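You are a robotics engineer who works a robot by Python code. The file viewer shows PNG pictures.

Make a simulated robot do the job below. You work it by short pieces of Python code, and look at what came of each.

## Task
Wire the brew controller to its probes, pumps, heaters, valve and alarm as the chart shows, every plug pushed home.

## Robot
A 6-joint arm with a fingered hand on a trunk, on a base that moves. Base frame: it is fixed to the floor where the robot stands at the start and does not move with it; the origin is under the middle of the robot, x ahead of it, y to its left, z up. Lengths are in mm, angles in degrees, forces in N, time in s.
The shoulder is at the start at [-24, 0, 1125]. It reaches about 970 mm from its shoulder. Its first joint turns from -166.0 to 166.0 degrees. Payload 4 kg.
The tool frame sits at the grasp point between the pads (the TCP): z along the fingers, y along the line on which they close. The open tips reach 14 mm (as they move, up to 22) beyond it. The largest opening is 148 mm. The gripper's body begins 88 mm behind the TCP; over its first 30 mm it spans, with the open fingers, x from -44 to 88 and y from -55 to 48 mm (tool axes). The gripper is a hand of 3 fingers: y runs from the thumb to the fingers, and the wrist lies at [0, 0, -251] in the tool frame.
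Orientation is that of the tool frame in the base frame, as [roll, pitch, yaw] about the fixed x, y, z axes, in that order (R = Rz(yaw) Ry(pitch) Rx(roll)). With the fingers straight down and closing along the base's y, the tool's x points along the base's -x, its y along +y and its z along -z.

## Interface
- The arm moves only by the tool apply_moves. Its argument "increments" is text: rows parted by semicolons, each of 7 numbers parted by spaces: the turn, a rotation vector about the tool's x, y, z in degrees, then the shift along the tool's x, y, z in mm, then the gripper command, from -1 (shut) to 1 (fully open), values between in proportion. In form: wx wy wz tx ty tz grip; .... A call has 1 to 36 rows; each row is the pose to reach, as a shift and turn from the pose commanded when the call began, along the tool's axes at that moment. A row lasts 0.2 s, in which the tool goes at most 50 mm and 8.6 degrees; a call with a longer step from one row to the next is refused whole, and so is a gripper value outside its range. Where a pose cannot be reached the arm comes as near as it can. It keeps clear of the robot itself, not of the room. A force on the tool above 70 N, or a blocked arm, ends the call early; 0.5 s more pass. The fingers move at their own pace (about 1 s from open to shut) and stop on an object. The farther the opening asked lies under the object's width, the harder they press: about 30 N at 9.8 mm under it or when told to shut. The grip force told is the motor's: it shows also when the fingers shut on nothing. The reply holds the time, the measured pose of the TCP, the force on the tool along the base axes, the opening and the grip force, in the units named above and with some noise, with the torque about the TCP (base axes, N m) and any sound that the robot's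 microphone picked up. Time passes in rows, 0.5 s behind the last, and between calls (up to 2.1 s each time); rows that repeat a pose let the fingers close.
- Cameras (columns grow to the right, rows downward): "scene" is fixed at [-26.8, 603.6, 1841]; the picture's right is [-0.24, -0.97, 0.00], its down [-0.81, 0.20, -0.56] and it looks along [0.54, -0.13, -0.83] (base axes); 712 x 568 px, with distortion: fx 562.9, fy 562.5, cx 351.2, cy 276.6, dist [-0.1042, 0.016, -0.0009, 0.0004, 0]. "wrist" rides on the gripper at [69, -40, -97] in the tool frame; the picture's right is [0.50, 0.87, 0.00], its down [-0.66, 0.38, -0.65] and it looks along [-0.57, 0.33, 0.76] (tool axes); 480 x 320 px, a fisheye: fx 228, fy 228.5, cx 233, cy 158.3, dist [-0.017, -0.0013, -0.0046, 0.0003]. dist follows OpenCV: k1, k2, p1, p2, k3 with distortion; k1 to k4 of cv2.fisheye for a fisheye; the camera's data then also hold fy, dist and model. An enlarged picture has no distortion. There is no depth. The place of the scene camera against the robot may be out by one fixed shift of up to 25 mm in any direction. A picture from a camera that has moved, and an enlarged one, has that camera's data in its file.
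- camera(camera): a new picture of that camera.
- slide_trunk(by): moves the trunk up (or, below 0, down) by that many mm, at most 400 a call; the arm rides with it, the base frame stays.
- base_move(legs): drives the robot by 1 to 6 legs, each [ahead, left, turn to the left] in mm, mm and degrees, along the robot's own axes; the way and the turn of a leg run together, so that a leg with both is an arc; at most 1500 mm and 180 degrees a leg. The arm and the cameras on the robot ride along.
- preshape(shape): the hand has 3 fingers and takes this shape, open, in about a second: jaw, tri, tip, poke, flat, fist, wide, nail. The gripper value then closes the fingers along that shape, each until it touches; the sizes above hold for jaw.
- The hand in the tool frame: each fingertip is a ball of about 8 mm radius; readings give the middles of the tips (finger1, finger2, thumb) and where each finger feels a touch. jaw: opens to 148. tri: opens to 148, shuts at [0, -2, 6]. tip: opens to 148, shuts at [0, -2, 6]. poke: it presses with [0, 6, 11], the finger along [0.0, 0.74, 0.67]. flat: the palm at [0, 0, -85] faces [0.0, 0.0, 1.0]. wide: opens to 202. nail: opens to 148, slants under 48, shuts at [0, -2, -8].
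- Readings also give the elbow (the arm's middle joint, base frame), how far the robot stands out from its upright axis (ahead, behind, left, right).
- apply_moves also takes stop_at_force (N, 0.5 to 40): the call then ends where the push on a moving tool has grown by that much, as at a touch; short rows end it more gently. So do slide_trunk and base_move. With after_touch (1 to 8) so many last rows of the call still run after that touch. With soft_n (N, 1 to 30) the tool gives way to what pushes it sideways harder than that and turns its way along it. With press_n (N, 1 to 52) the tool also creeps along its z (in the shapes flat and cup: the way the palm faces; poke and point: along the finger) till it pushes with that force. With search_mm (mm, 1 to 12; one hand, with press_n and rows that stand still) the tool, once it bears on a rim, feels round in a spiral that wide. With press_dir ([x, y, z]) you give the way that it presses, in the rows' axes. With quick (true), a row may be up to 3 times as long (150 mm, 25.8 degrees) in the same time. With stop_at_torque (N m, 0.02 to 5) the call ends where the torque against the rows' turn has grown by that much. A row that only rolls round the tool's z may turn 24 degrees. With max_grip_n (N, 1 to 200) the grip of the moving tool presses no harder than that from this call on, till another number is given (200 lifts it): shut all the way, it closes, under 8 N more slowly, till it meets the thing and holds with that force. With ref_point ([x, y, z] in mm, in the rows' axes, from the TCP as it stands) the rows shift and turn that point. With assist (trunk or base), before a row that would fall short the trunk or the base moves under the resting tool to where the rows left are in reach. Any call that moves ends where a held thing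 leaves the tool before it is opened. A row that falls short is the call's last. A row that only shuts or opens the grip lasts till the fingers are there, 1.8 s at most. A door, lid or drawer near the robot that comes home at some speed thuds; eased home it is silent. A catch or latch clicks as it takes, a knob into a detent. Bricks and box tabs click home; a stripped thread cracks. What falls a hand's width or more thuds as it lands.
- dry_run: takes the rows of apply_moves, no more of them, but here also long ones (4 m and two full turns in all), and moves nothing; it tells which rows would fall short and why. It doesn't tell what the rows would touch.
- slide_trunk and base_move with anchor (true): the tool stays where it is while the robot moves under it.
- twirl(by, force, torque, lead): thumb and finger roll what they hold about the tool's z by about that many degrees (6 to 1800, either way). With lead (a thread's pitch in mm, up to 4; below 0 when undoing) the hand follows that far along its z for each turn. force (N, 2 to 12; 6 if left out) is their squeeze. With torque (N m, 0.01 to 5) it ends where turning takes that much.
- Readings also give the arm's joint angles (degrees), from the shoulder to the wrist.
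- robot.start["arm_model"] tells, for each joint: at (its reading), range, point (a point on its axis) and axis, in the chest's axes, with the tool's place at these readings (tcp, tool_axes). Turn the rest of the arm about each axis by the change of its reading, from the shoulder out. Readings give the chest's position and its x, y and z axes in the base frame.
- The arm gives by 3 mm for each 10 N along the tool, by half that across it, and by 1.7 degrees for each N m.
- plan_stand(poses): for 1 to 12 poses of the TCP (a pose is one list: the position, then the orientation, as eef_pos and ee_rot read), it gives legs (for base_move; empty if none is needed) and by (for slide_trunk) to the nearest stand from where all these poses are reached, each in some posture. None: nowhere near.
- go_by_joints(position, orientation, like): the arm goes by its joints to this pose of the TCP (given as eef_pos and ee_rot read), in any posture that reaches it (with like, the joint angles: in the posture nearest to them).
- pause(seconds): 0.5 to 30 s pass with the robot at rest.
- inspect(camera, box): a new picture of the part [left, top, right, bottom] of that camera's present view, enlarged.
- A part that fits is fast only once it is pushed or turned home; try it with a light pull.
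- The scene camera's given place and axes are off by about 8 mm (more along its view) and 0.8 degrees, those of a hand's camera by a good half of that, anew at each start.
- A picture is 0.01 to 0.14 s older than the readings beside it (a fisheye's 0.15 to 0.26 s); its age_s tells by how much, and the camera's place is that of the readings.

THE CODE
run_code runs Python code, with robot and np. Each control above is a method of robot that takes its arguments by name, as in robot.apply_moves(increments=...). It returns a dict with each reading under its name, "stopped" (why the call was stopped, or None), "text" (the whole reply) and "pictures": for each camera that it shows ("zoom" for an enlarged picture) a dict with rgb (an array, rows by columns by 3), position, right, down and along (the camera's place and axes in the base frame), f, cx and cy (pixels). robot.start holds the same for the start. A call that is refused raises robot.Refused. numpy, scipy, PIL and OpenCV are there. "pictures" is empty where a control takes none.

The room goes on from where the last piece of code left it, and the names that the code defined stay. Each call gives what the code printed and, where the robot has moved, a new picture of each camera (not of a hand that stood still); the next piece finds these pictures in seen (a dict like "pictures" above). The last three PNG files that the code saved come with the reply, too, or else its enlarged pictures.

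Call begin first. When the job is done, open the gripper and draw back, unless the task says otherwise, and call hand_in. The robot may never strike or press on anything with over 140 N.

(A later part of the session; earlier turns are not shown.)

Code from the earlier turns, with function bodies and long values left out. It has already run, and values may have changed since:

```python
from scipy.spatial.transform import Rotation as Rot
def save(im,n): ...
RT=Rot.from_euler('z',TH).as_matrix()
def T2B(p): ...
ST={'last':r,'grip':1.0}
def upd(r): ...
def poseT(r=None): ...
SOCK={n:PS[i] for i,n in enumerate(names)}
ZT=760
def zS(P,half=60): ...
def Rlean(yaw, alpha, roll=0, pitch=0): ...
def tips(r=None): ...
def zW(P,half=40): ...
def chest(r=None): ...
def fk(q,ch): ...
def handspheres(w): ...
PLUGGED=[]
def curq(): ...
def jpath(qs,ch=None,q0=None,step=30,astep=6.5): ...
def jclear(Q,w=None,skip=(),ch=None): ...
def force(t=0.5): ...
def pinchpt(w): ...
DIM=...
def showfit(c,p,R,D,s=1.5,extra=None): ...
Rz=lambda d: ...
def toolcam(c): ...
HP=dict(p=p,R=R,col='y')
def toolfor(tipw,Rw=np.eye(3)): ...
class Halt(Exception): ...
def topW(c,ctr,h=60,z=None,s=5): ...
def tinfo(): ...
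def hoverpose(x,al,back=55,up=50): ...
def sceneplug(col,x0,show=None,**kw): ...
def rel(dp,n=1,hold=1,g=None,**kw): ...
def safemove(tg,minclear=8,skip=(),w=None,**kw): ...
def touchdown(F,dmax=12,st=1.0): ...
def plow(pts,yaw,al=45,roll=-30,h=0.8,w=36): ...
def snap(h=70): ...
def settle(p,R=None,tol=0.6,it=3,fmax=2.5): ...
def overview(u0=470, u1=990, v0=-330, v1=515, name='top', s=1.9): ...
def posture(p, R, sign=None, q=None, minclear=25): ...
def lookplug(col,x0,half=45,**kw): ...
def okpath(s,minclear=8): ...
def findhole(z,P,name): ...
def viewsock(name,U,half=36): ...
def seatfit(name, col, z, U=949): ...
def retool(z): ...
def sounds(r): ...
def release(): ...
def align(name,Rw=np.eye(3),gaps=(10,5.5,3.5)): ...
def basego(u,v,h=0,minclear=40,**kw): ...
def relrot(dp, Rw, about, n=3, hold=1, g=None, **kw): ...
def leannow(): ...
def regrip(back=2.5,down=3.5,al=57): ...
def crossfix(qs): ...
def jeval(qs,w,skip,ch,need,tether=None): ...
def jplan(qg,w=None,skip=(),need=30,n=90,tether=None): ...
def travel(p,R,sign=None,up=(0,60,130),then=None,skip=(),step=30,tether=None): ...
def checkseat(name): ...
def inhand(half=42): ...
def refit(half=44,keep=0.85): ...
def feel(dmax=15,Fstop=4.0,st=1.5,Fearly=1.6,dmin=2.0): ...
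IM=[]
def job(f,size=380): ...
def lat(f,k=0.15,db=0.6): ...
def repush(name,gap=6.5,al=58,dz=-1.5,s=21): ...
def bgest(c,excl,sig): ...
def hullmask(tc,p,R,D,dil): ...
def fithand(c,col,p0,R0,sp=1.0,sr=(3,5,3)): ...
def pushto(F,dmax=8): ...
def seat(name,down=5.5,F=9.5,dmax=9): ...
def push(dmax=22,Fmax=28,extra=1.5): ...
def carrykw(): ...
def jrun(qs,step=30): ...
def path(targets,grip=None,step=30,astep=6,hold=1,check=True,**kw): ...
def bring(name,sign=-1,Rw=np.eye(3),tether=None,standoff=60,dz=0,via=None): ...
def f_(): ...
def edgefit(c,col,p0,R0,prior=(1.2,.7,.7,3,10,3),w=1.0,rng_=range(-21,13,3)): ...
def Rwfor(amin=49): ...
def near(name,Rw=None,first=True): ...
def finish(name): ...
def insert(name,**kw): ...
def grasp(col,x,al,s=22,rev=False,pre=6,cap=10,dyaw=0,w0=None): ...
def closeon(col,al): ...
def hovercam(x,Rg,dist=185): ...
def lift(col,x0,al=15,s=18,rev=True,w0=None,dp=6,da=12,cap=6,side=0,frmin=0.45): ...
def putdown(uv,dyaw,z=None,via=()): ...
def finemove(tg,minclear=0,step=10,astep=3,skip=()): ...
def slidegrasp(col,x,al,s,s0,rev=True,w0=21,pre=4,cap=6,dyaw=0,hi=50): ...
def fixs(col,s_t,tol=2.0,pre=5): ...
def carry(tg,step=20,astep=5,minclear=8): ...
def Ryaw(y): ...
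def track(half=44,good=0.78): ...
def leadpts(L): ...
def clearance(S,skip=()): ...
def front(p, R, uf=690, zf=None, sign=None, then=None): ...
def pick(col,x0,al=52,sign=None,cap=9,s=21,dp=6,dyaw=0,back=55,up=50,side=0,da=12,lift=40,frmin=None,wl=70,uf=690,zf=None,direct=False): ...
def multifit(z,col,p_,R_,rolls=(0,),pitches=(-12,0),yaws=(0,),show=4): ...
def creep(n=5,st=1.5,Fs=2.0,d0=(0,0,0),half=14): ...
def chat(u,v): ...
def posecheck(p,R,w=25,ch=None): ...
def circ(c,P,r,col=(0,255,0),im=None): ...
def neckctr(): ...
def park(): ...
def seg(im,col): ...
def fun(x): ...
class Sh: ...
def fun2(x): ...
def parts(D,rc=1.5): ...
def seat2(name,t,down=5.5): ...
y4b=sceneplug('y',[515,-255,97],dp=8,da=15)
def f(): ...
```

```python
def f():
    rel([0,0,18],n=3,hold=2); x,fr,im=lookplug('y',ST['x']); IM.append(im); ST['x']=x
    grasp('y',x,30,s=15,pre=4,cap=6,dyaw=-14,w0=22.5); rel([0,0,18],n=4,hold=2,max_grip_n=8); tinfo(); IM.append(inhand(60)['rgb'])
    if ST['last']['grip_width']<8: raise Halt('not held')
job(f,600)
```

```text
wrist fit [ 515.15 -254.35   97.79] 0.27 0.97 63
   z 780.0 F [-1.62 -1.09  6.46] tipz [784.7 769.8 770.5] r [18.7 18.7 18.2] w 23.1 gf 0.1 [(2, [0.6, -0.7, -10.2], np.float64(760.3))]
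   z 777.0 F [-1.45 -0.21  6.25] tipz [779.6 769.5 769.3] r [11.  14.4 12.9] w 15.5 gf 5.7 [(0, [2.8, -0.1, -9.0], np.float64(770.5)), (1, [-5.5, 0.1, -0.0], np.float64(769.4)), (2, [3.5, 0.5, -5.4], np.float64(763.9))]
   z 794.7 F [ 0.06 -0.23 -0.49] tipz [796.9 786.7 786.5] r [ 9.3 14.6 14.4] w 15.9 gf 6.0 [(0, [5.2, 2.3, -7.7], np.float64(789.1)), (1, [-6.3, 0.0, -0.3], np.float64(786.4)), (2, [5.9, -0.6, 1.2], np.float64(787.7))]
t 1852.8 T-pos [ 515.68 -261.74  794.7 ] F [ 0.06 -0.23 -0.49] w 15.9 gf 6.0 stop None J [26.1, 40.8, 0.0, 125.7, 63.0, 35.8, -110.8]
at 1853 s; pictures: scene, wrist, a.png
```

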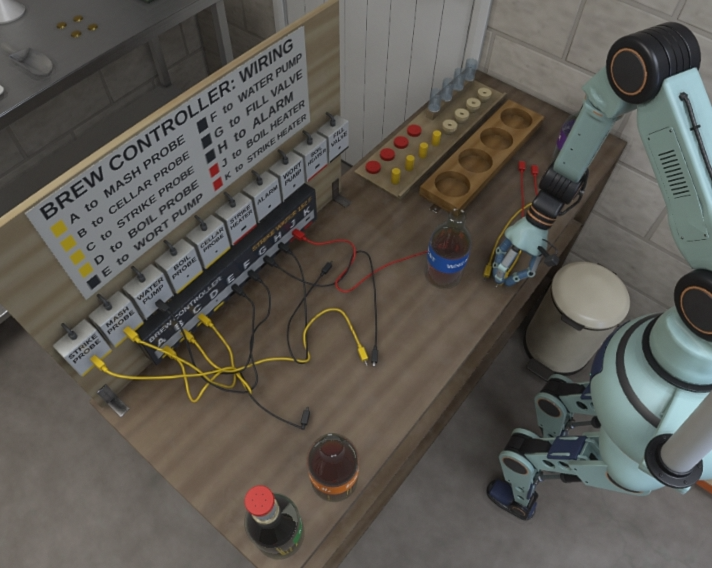

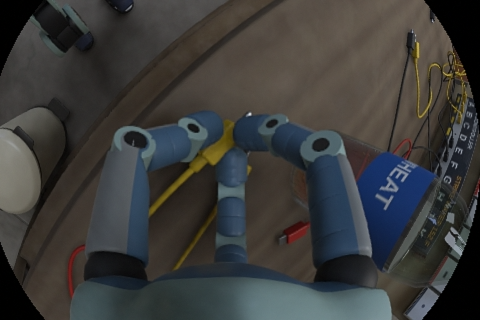

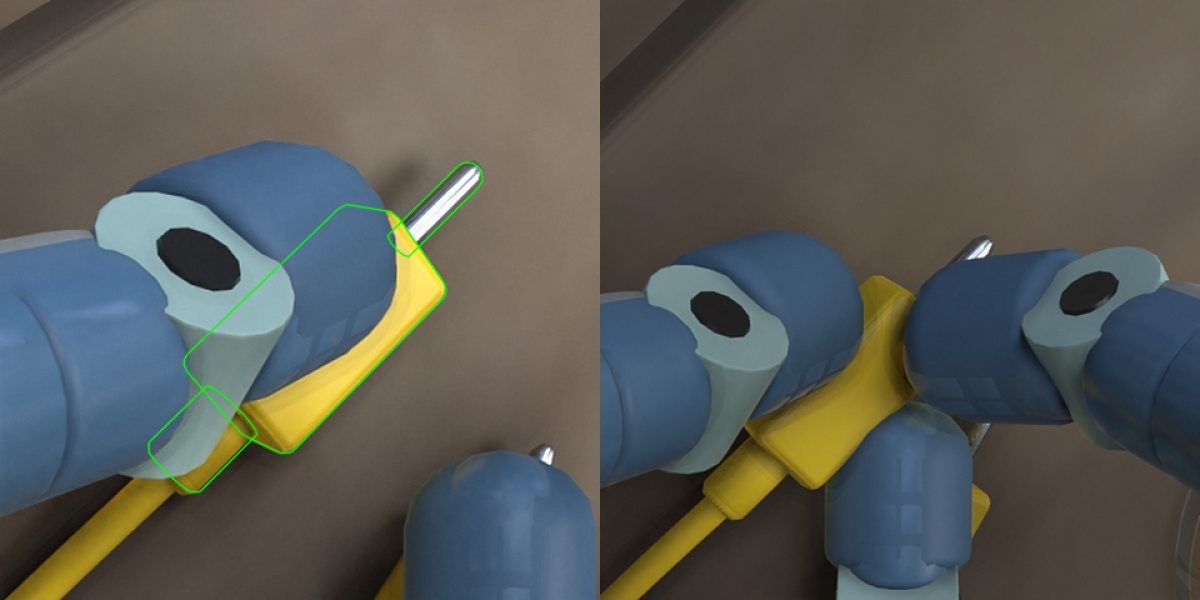

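```python
def f():
    p,R=poseT(); off=lambda R:np.array([0,0,p[2]])-R@pinchpt(16)*[1,1,0]
    carry([(np.array([523,-340,0.])+off(R),R),(np.array([529,-400,0.])+off(Rz(6)@R),Rz(6)@R),(np.array([536,-452,0.])+off(Rz(20)@R),Rz(20)@R)],step=12)
    IM.append(np.clip(zS([570,-520,ZT],60)['rgb'][:,70:641]*1.4,0,255).astype(np.uint8))
job(f,800)
```

```text
q [  41.   51.    0.   94.   26.   57. -105.] err 0.0 jump 3 marg 22 clear {'table': 17}
cable force [-0.17  0.22 -0.12] 15.2
t 1861.3 T-pos [ 535.26 -449.97  794.  ] F [-0.17  0.22 -0.12] w 15.2 gf 3.8 stop None J [40.9, 51.7, 0.0, 93.7, 25.8, 57.4, -104.5]
at 1861 s; pictures: scene, wrist, a.png
```

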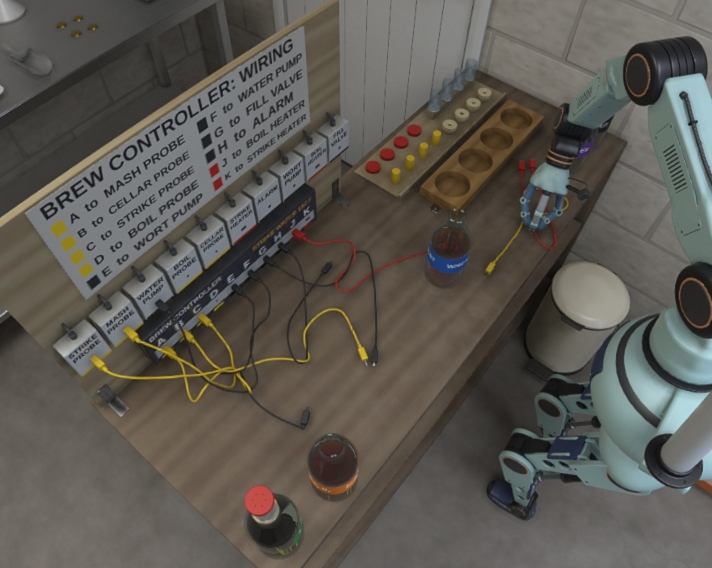

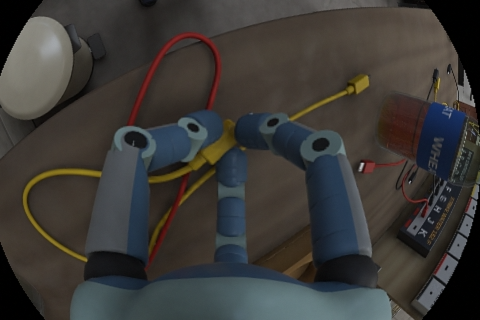

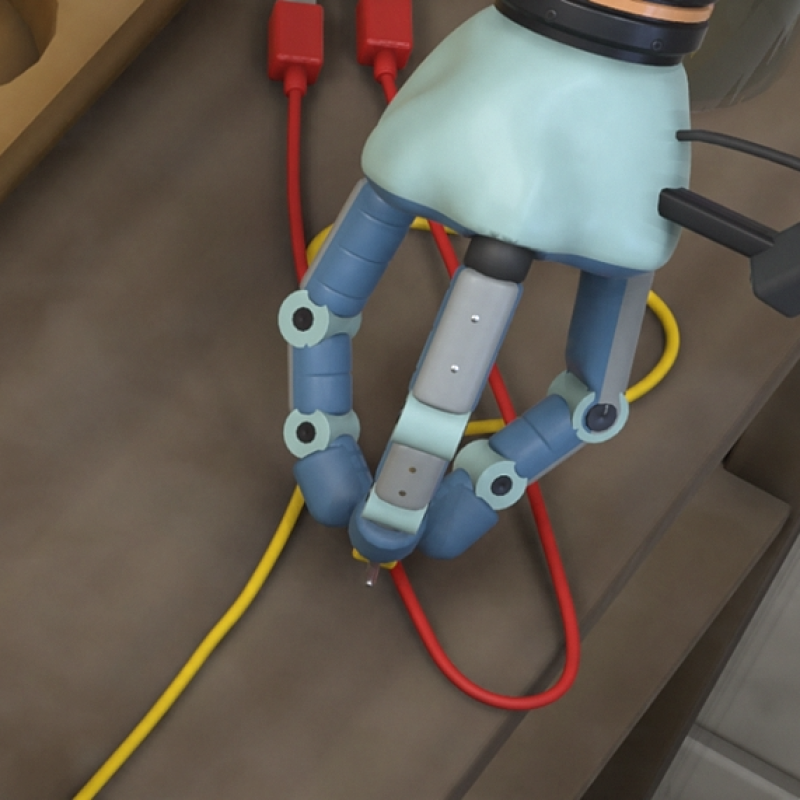

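```python
z=zW([525,-470,ZT],110); save(np.clip(topW(z,[525,-470],100,z=ZT+3,s=4.5)*1.3,0,255).astype(np.uint8),'a'); print(tips())
```

```text
[[ 532.27 -439.67  795.88]
 [ 548.23 -451.68  785.74]
 [ 522.86 -457.17  786.61]]
at 1861 s; pictures: a.png
```

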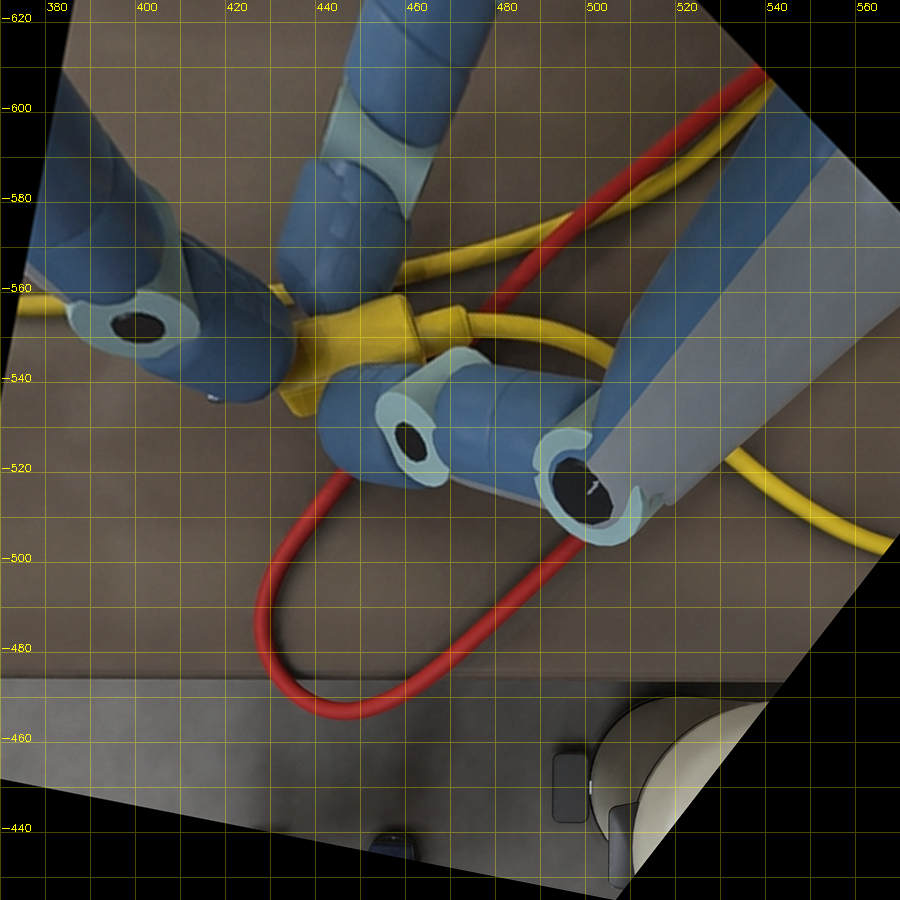

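```python
def f():
    putdown([516,-482],28); rel([20,0,60],n=3); force()
    z=zW([540,-500,ZT],150); IM.append(np.clip(topW(z,[560,-520],130,z=ZT+3,s=3.5)*1.3,0,255).astype(np.uint8))
job(f,900)
```

```text
t 1875.9 T-pos [ 532.89 -479.56  882.5 ] F [-0.24 -0.46 -0.24] w 70.1 gf 0.0 stop None J [38.4, 45.1, 0.0, 86.8, 9.9, 71.8, -116.7]
at 1876 s; pictures: scene, wrist, a.png
```

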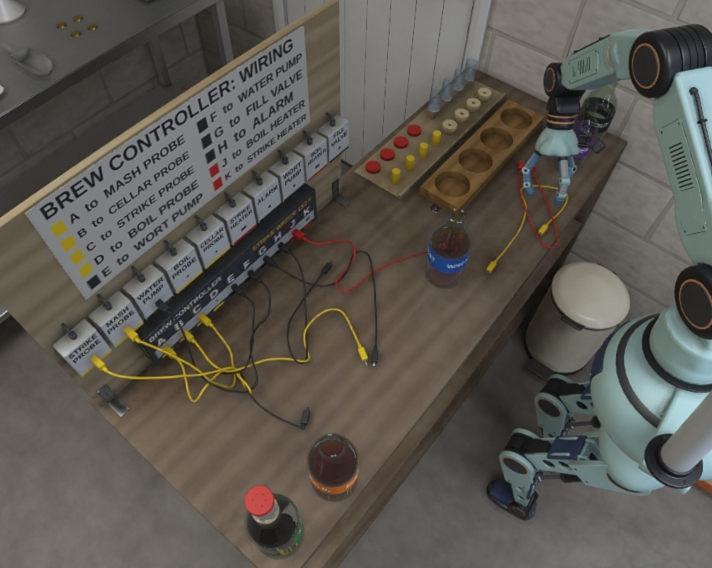

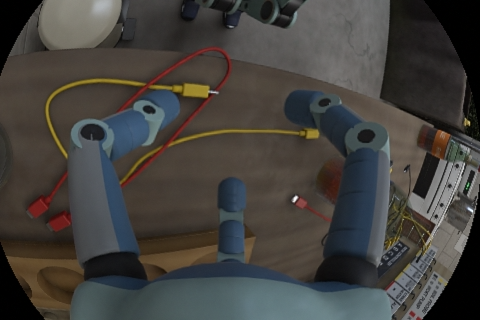

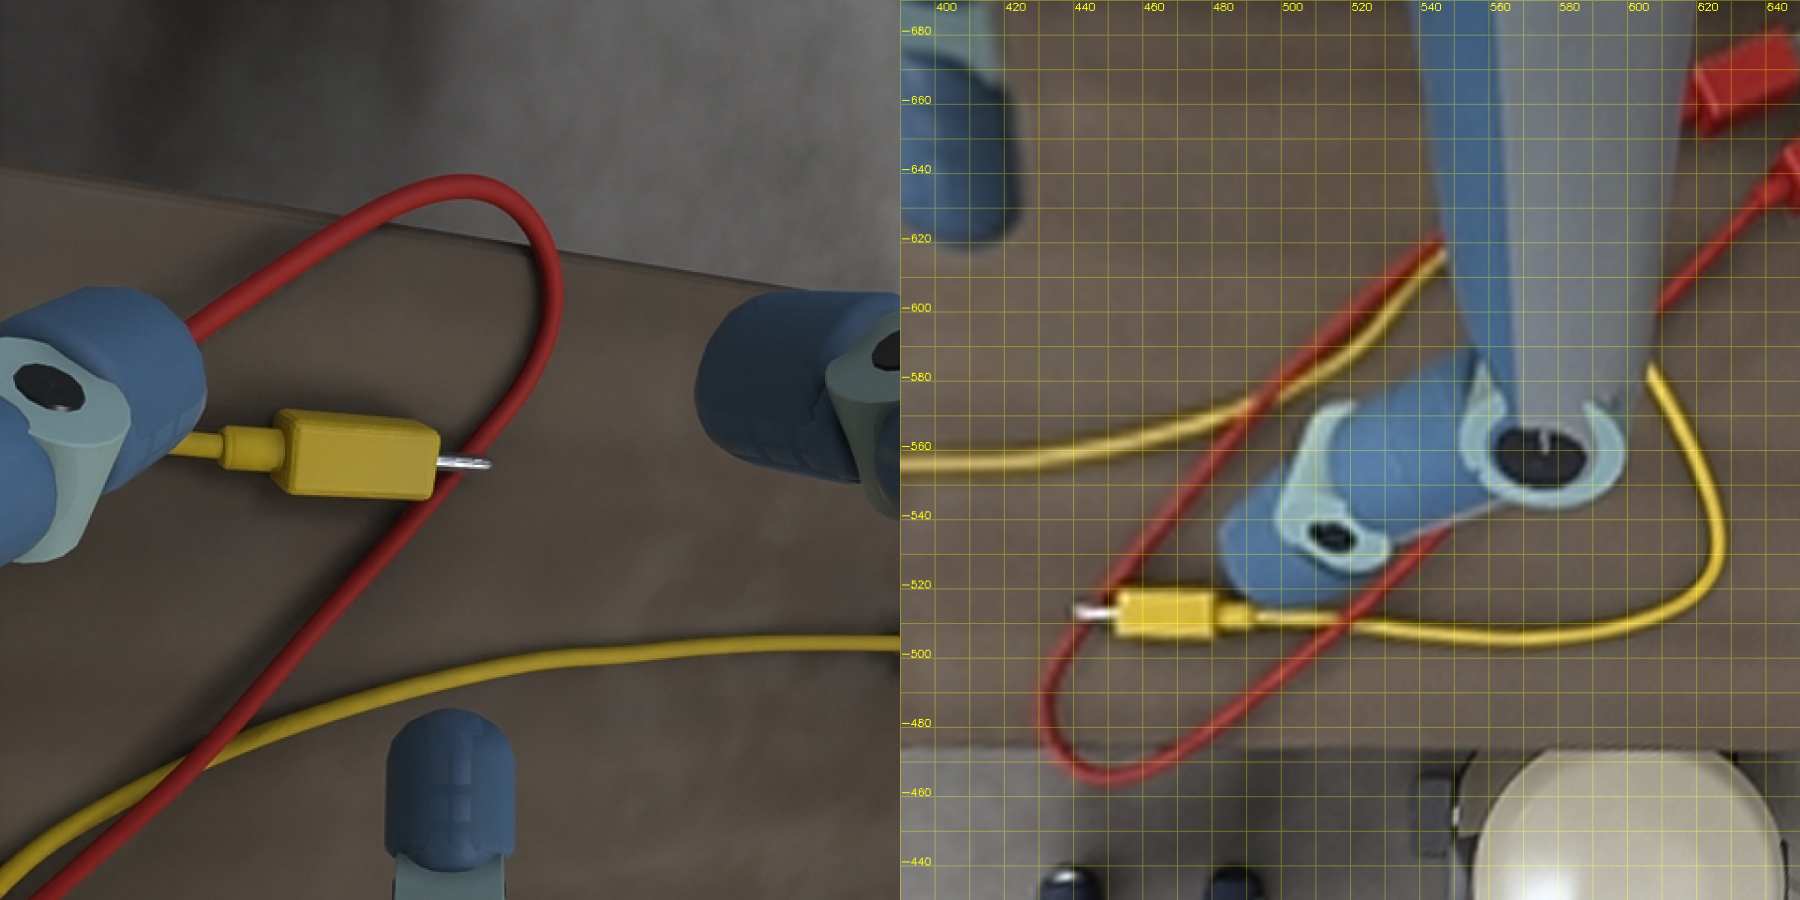

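```python
def f():
    rel([0,60,120],n=4); travel([700,-250,1100],Rlean(-30,55),sign=-1)
job(f)
overview(u0=450,u1=800,v0=-760,v1=-230,s=3)
```

```text
HALT posture differs [  2.8   1.7   0.  129.5  51.5   0.5  -8.2] [  2.44   1.6    0.   129.97  62.76 -14.   -19.34] [-12.69  52.04 -22.01]
t 1882.5 T-pos [ 680.02 -238.08 1065.4 ] F [-0.52  0.14  1.  ] w 70.1 gf 0.1 stop None J [2.8, 1.7, 0.0, 129.5, 51.5, 0.5, -8.2]
at 1882 s; pictures: scene, wrist, top.png
```

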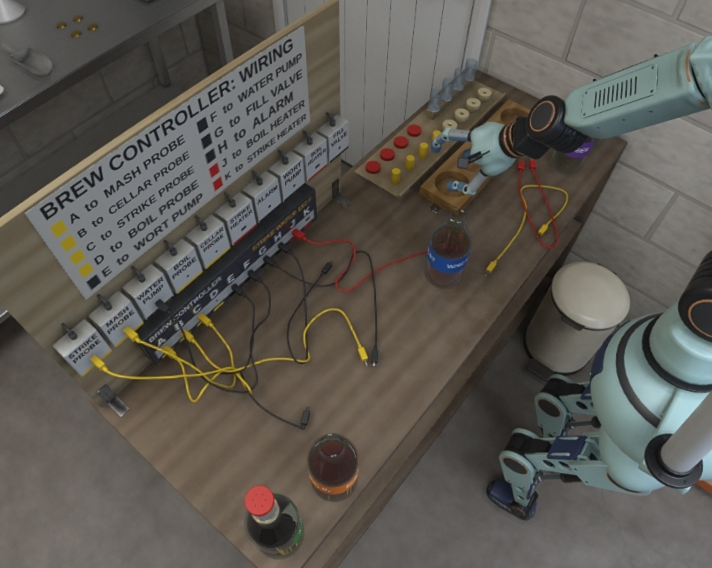

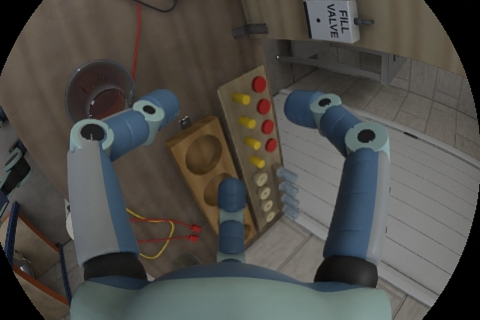

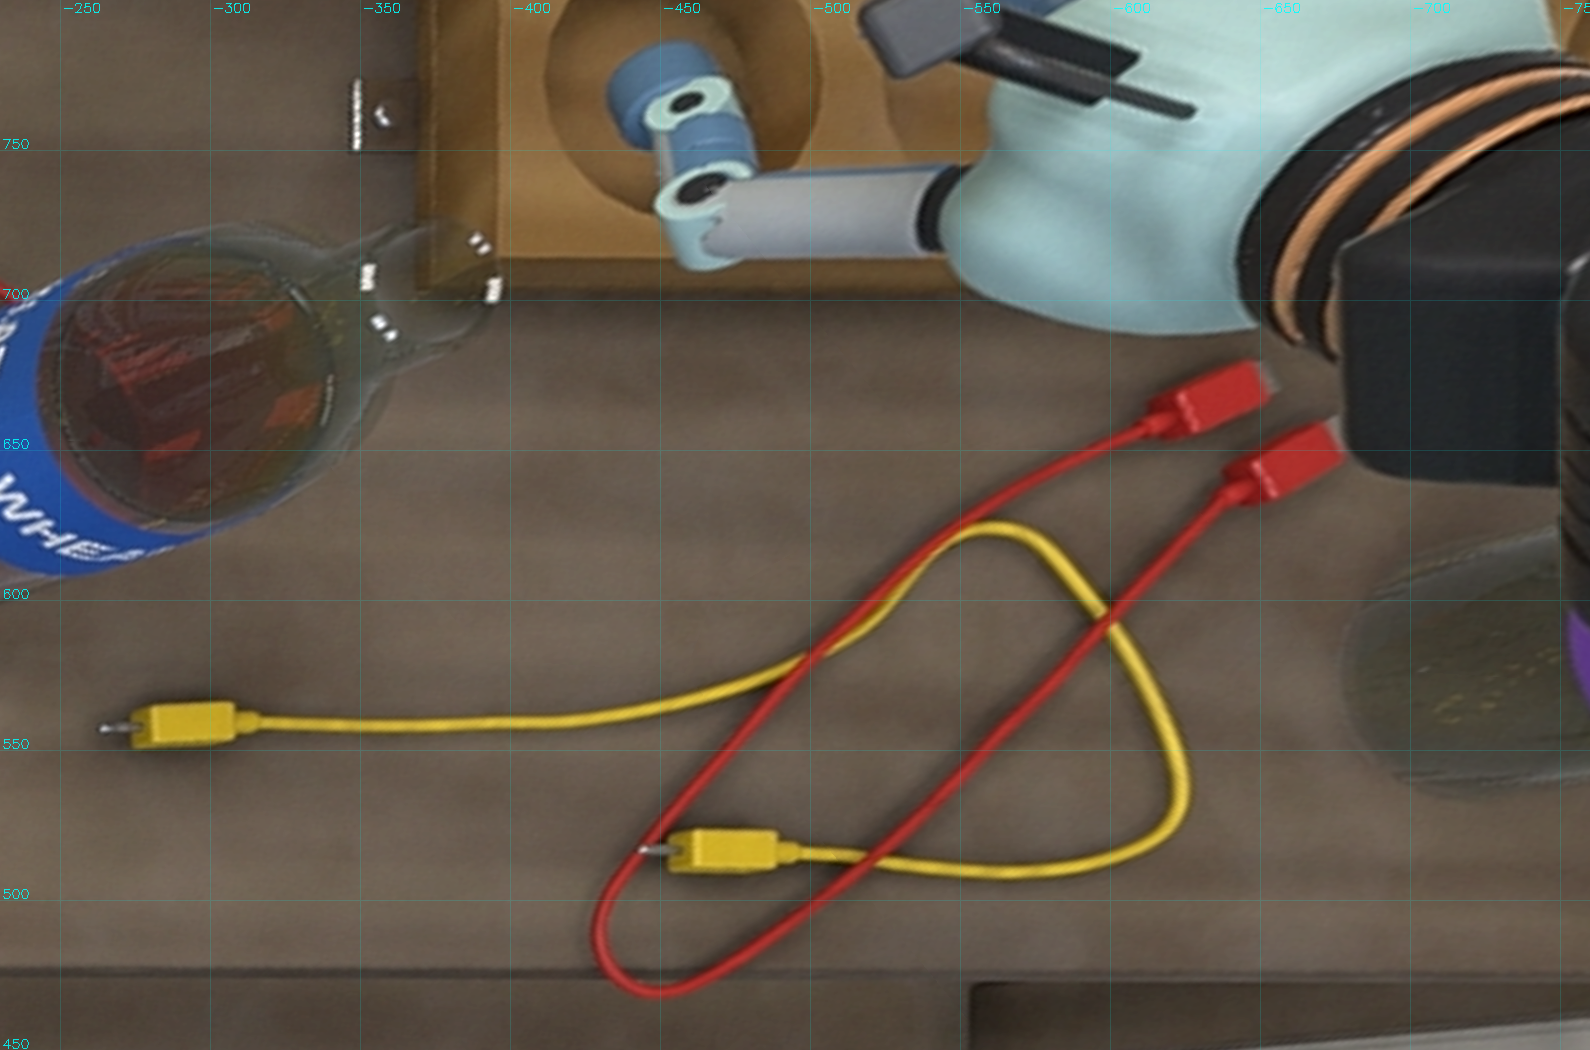

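```python
def byjoints(q):
    q=np.array(q,float); c=jclear(jpath([q])); print({k:round(float(v)) for k,v in c.items() if v<80})
    if min(c.values())<40: raise Halt('too close')
    p,R,_=fk(q,chest()); r=upd(robot.go_by_joints(position=[float(v) for v in T2B(p)],orientation=[float(v) for v in Rot.from_matrix(RT@R).as_euler('xyz',degrees=True)],like=[float(v) for v in q])); print(r['stopped'],curq())
def f():
    q=curq(); print(q); q[5]=-25; q[1]-=4; byjoints(q)
job(f)
r1=sceneplug('r',[672,-647,-63],dp=8,da=15)
for al,dy in ((50,0),(48,-8)):
    ph,pg,Rg=hoverpose(r1+[0,0,dy],al,45,50); print(posecheck(pg,Rg),posecheck(ph,Rg,w=70))
```

```text
[  2.8   1.7   0.  129.5  51.5   0.5  -8.2]
{}
None [  3.3  -2.4   0.  129.4  50.4 -24.3  -7.3]
t 1883.7 T-pos [ 710.45 -325.84 1166.3 ] F [-0.42  0.44  0.4 ] w 70.0 gf 0.0 stop None J [3.3, -2.4, 0.0, 129.4, 50.4, -24.3, -7.3]
scene fit [ 672.   -645.1   -65.56] 0.83 1.0 97
[([28, 56, 0, 101, 47, -36, 48], {'rack': 6}), ([28, 56, 0, 101, -133, 36, -132], {'rack': 6})] [([25, 47, 0, 112, 49, -38, 49], {'rack': 21}), ([25, 47, 0, 112, -131, 38, -131], {'rack': 21})]
[([26, 57, 0, 97, 66, -34, 37], {'rack': -5}), ([26, 56, 0, 97, -114, 34, -143], {'rack': -5})] [([23, 47, 0, 106, 69, -36, 37], {'rack': 13}), ([23, 47, 0, 106, -111, 36, -143], {'rack': 13})]
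at 1884 s; pictures: scene, wrist, 2262_zoom.png
```

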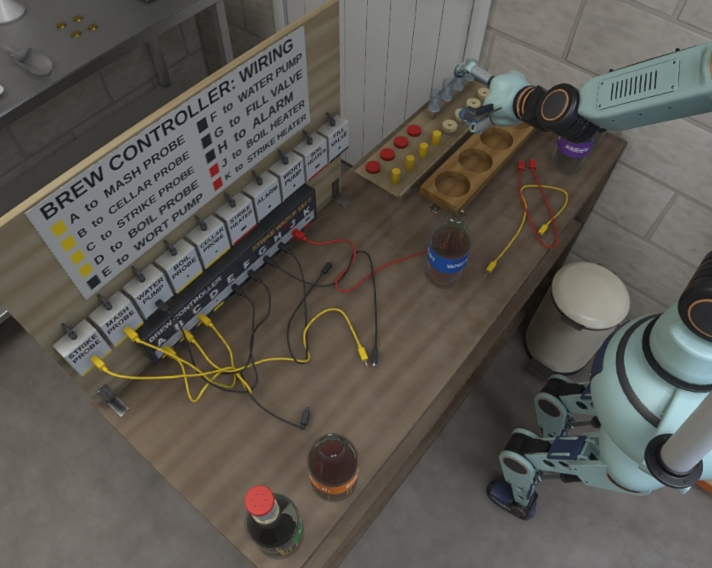

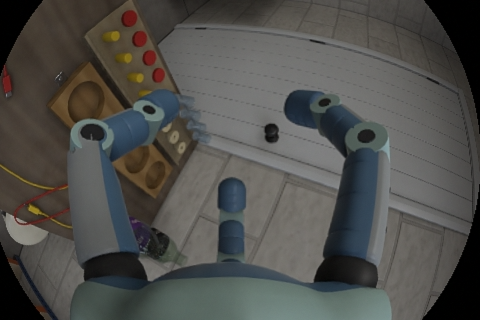

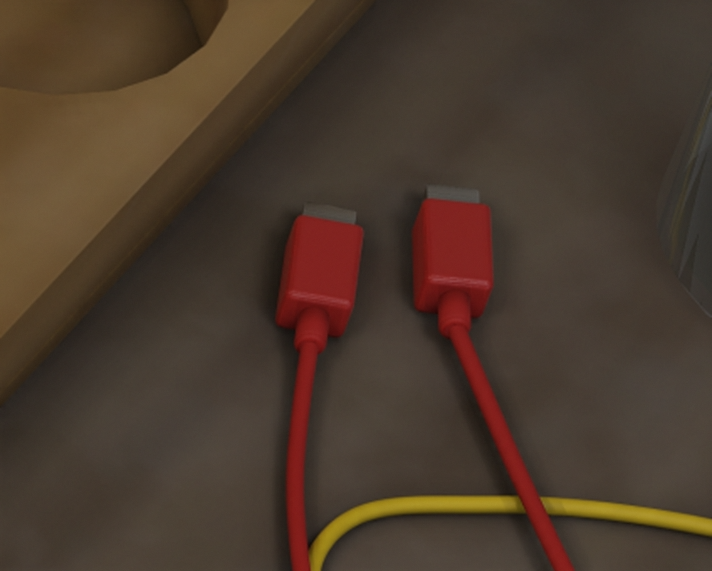

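```python
def f():
    pick('r',r1,al=50,dyaw=3,back=45,s=21.5,cap=12,sign=-1,wl=66,direct=True,side=0.7,dp=9)
job(f,600)
```

```text
wrist fit [ 669.55 -645.49  -66.13] 0.62 1.0 105
   z 780.9 F [0.67 0.76 8.56] tipz [793.8 768.2 769.1] r [22.1 22.2 22.3] w 28.4 gf 0.1 [(2, [0.5, -5.2, -9.7], np.float64(759.4))]
   z 779.5 F [0.89 1.72 5.09] tipz [783.6 773.8 771.2] r [ 6.8 15.2 15.2] w 17.2 gf 6.2 [(1, [5.8, 2.3, -1.9], np.float64(771.9)), (2, [-2.8, -3.4, -4.5], np.float64(766.8))]
hand fit [ 0.1 -0.2  1.6 -1.7 -1.   2.8] 0.47 0.86 56 fingers [[-12.2, 0.9, 15.6], [-20.0, -11.5, 3.3], [-20.4, 15.9, 2.6]] tip px [ 7. -8.] taken
   z 815.4 F [ 0.07  0.07 -0.26] tipz [819.3 807.2 805.7] r [ 7.9 14.4 16.3] w 17.4 gf 5.4 [(1, [3.8, 3.1, 0.3], np.float64(807.5)), (2, [-6.9, -2.5, 1.1], np.float64(806.8))]
t 1907.4 T-pos [ 662.05 -625.8   815.4 ] F [ 0.07  0.07 -0.26] w 17.4 gf 5.4 stop None J [29.3, 50.9, 0.0, 104.8, 44.1, -33.8, 47.7]
at 1907 s; pictures: scene, wrist, a.png
```

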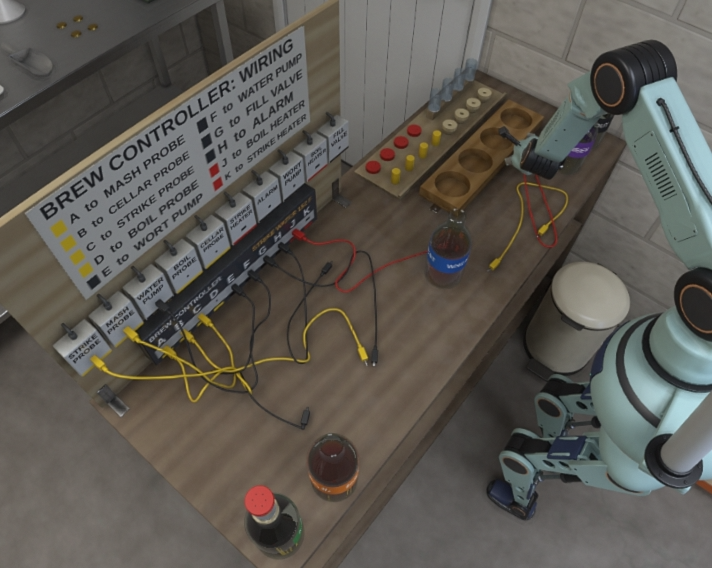

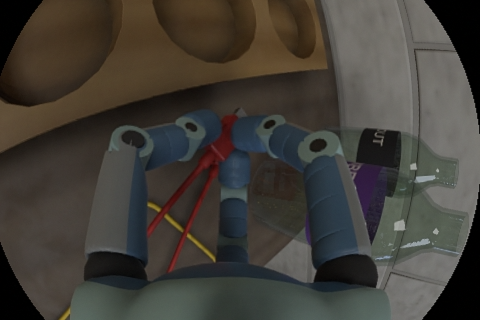

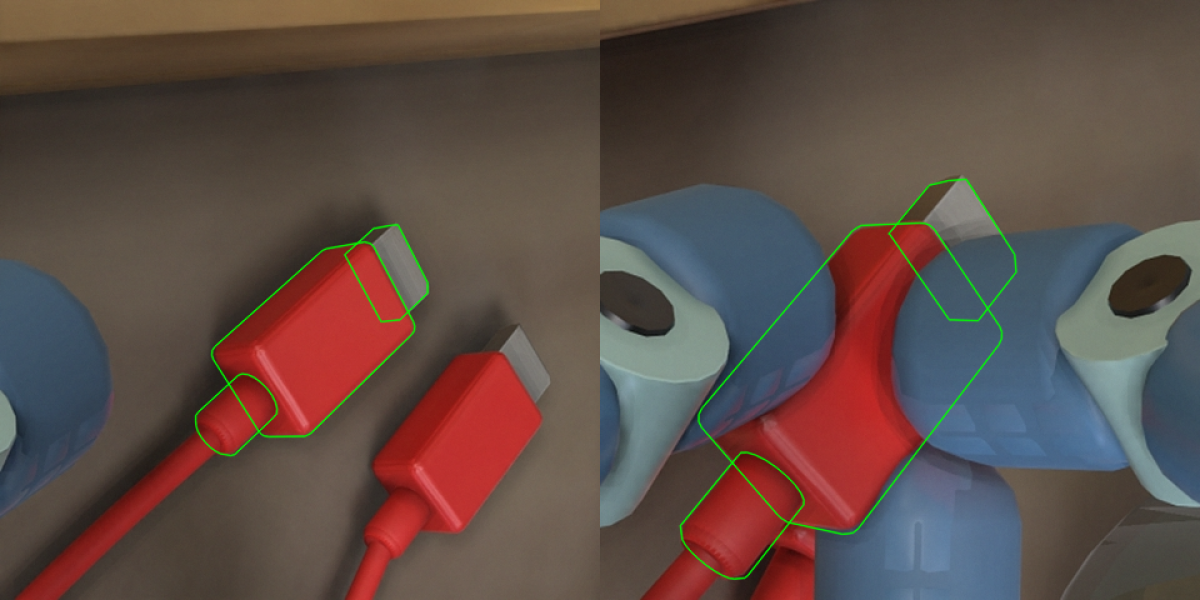

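```python
def f():
    carry([(np.array([690,-540,860.]),Ryaw(-40)),(np.array([725,-400,870.]),Ryaw(0)),(np.array([770,-310,890.]),Ryaw(15))],step=22)
    IM.append(np.clip(zS([560,-480,ZT],70)['rgb'][:,70:641]*1.4,0,255).astype(np.uint8))
    ST['carry']=False
    safemove([(np.array([830,-200,915.]),Ryaw(15)),(np.array([865,-90,925.]),Ryaw(10))],step=14); print(force())
    IM.append(np.clip(zS([560,-420,ZT],70)['rgb'][:,70:641]*1.4,0,255).astype(np.uint8))
job(f,700)
```

```text
q [ 19.  38.   0. 115. -50. -35.  85.] err 0.0 jump 6 marg 26 clear {'wheat': 38, 'rack': 20}
cable force [-0.46  0.21  0.14] 16.8
[-0.01  0.02 -0.38]
t 1927.2 T-pos [863.56 -88.9  926.5 ] F [-0.01  0.02 -0.38] w 16.7 gf 5.4 stop None J [-10.0, 39.0, 0.0, 99.5, 1.8, -15.3, 59.8]
at 1927 s; pictures: scene, wrist, a.png
```

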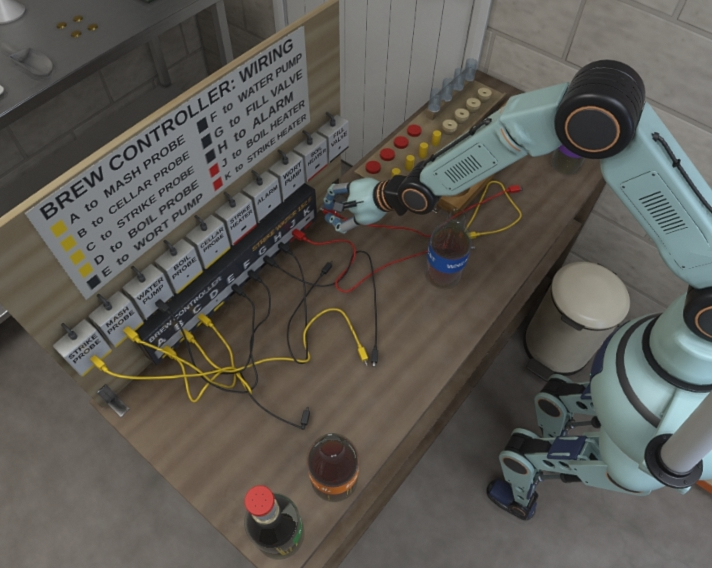

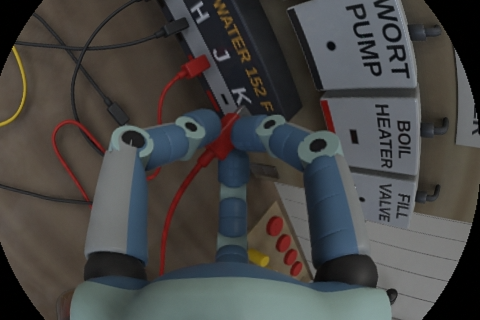

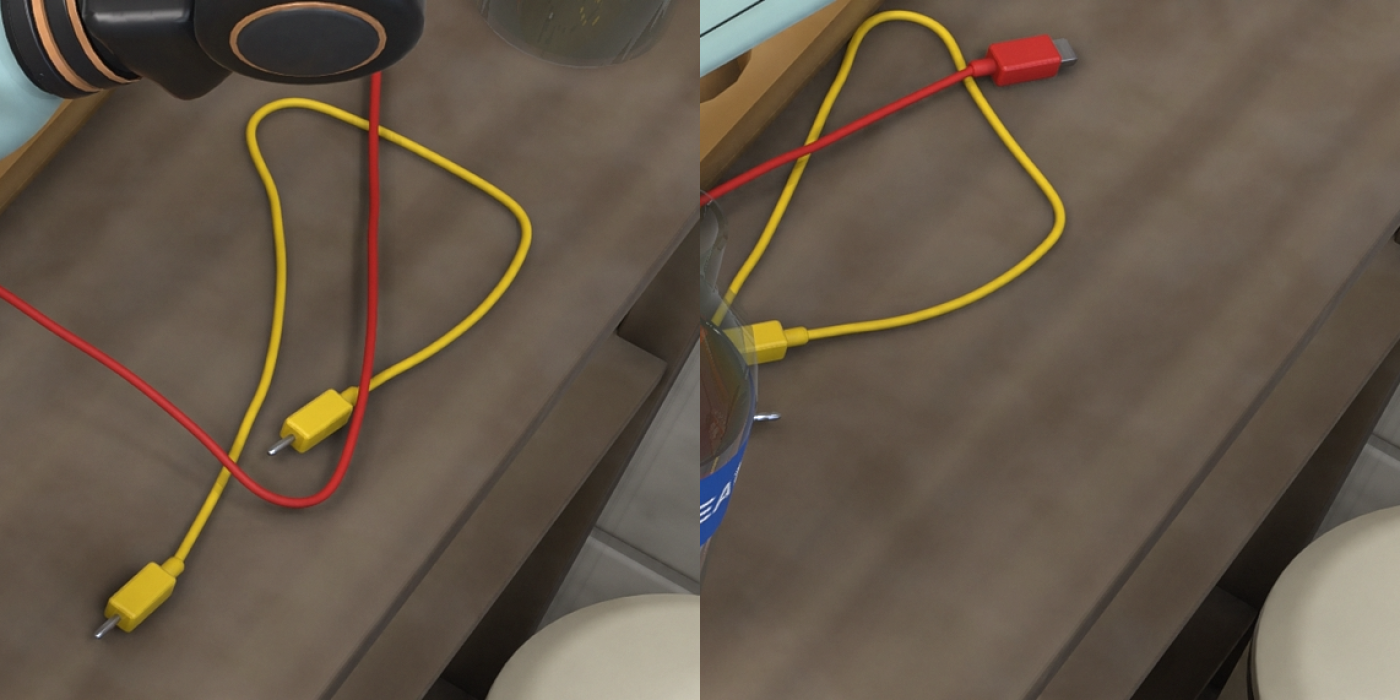

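```python
def f():
    pp,Rt=toolfor(SOCK['K']-[60,0,-12]); safemove([(pp,Rt)],step=15); near('K'); tinfo()
job(f,700)
```

```text
track [  0.5   0.3   0.2  -1.1 -11.8   1.9] 0.22 0.82 taken lean 37
lean in hand 37, nose up 6
J [-11.8  53.9   0.   81.1  61.5 -10.8  10.8]
hole [949.   -97.01 825.68] size [14.  6.] tip [938.22 -94.17 830.61] tip-hole [-10.78   2.84   4.94]
hole [949.   -96.26 824.33] size [14.    6.25] tip [943.39 -95.46 825.31] tip-hole [-5.61  0.8   0.98]
hole [949.   -97.98 823.36] size [14.12  9.75] tip [944.83 -97.04 824.44] tip-hole [-4.17  0.94  1.07]
   z 832.8 F [ 0.52  0.02 -0.22] tipz [835.8 823.5 825.5] r [ 7.9 15.6 15. ] w 16.6 gf 5.1 [(1, [-1.0, 5.1, 0.9], np.float64(824.4)), (2, [1.4, -6.4, -0.3], np.float64(825.2))]
t 1937.5 T-pos [916.1  -96.26 832.8 ] F [ 0.52  0.02 -0.22] w 16.6 gf 5.1 stop None J [-11.5, 55.2, 0.0, 79.2, 63.4, -10.3, 8.6]
at 1938 s; pictures: scene, wrist, a.png
```

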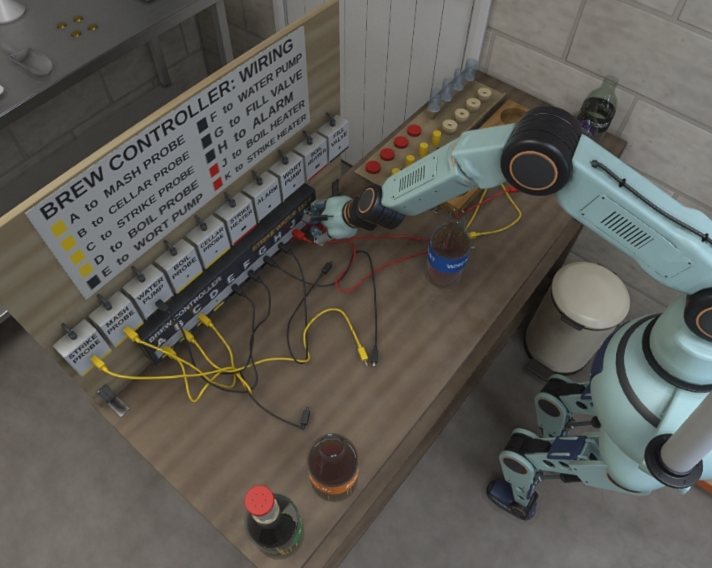

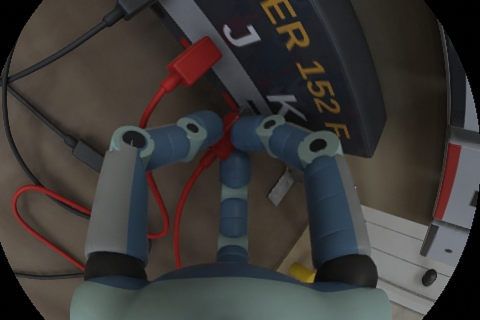

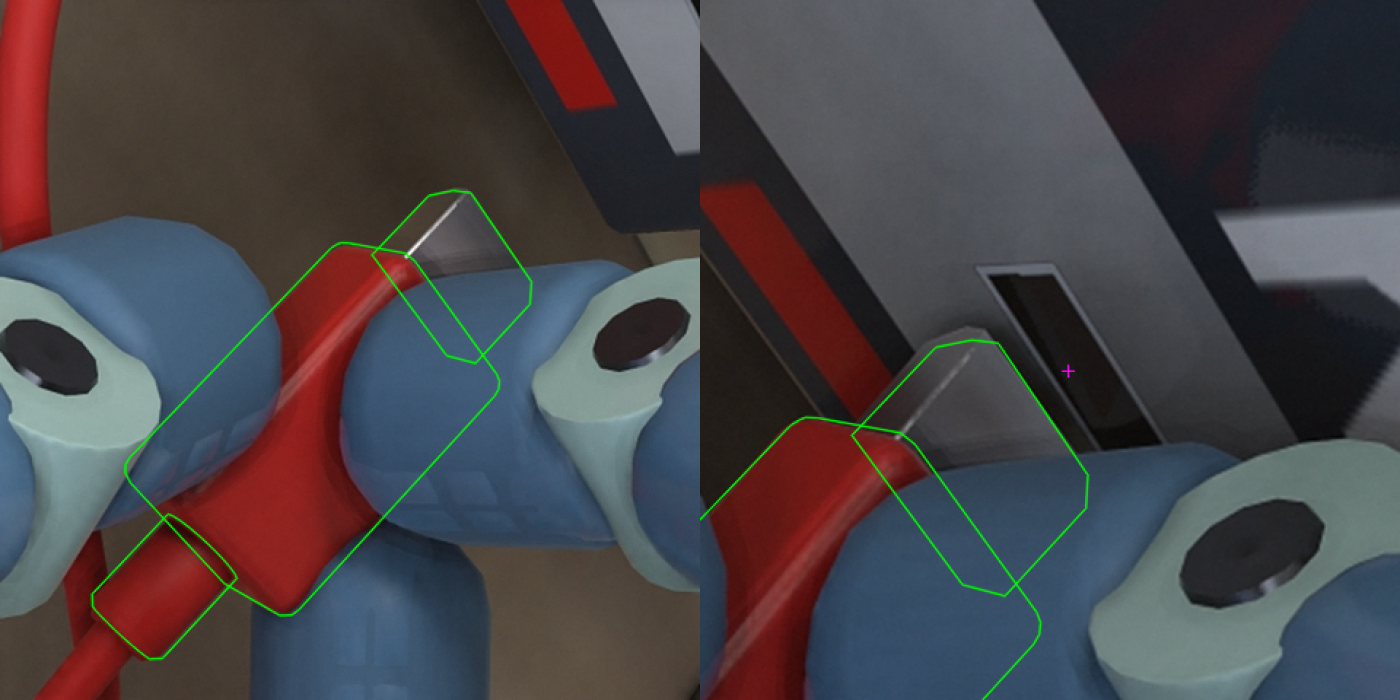

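```python
job(lambda: creep(5,d0=(0,-1.4,1.0),Fs=2.5,half=18),390)
```

```text
[946.5 -98.3 825. ] [-0.1 -0.  -0. ]
   [ 946.5 -100.3  826.2] [-1.3  0.4 -0.1]
   [948.  -98.8 826.4] [-3.1  0.4  0.2]
t 1941.4 T-pos [919.27 -98.04 834.8 ] F [-3.2   0.15  0.02] w 16.3 gf 11.8 stop None J [-11.2, 55.4, 0.0, 78.2, 66.7, -9.8, 5.1]
at 1942 s; pictures: scene, wrist, a.png
```

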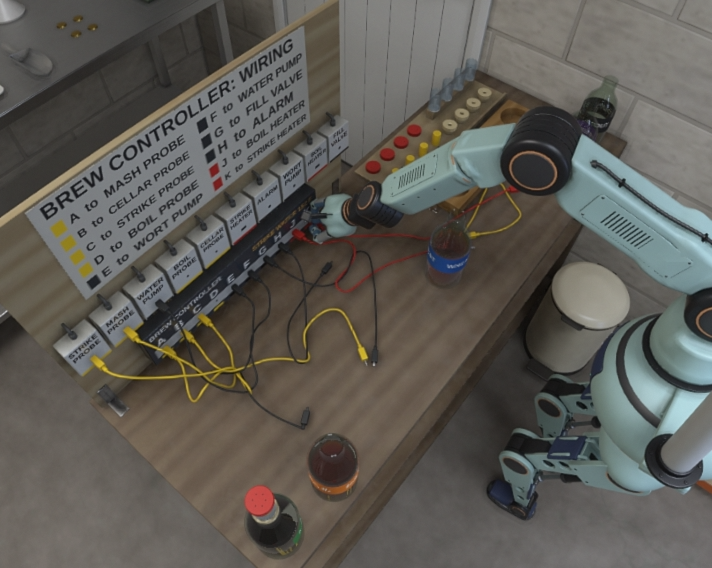

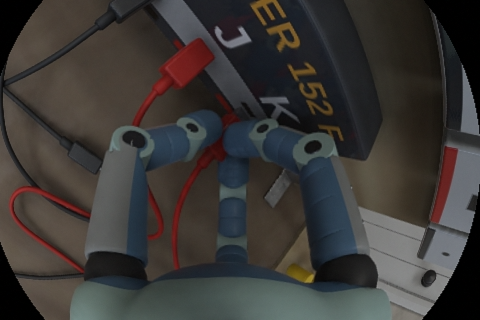

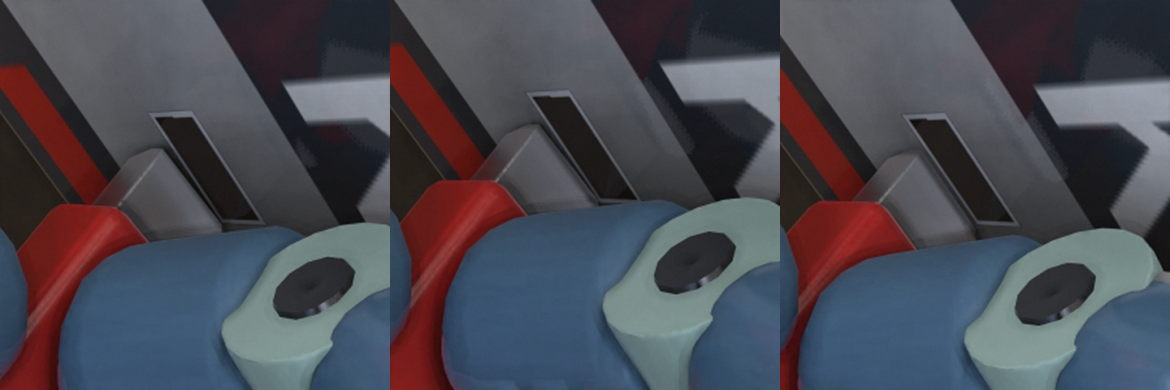

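```python
def f():
    force(); tinfo(); print(tips()); H=handspheres(16); p,R=poseT(); S=H[:,:3]@R.T+p; print('foremost',(S[:,0]+H[:,3]).max(), 'lean',leannow())
    rel([-6,0,0],n=2,hold=3); force(); tinfo()
    z=inhand(44); ST['res']=multifit(z,'r',HP['p'],HP['R'],rolls=(0,),pitches=(-8,0,8,16),yaws=(0,))
    for r in ST['res'][:4]: IM.append(showfit(toolcam(z),r[1],r[2],DIM['r'],s=1))
job(f,480)
```

```text
z 834.7 F [-2.71  0.12  0.74] tipz [837.2 827.5 827.4] r [ 5.5 14.5 15. ] w 16.7 gf 11.9 [(0, [3.3, -5.3, -8.4], np.float64(828.8)), (1, [0.2, 6.4, -1.1], np.float64(826.4)), (2, [0.2, -5.8, -0.6], np.float64(826.8))]
[[ 924.61  -97.61  837.23]
 [ 917.68 -111.28  827.49]
 [ 918.05  -84.41  827.43]]
foremost 943.5426281012553 lean 43.234841804414934
   z 835.3 F [-0.32  0.08 -0.05] tipz [838.4 828.1 828. ] r [ 7.9 14.5 15. ] w 17.6 gf 5.6 [(1, [-0.2, 5.3, -1.8], np.float64(826.3)), (2, [0.5, -5.8, -0.7], np.float64(827.3))]
(0, 8, 0) [-1.1  0.1 -0.  -1.5 -1.3  1.4] 0.846 lean 44 [[-10.9, 0.2, 14.8], [-20.8, -12.3, 4.0], [-19.6, 14.5, 4.6]]
(0, 16, 0) [-1.1  0.5  0.5 -1.4 -6.4 -0.3] 0.82 lean 47 [[-11.7, 0.2, 14.6], [-20.7, -12.7, 3.4], [-20.3, 14.2, 4.0]]
(0, -8, 0) [-1.4 -0.9 -0.  -0.   5.4  3.1] 0.755 lean 35 [[-8.4, 1.1, 13.3], [-20.2, -11.4, 4.5], [-18.2, 15.4, 4.4]]
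(0, 0, 0) [-1.6 -1.  -0.1  2.2 -2.   2.8] 0.75 lean 35 [[-8.5, 1.6, 13.2], [-20.1, -11.3, 4.8], [-18.4, 15.5, 3.6]]
t 1946.1 T-pos [916.28 -97.02 835.3 ] F [-0.32  0.08 -0.05] w 17.6 gf 5.6 stop None J [-11.4, 54.9, 0.0, 79.6, 63.0, -10.3, 8.9]
at 1946 s; pictures: scene, wrist, a.png
```

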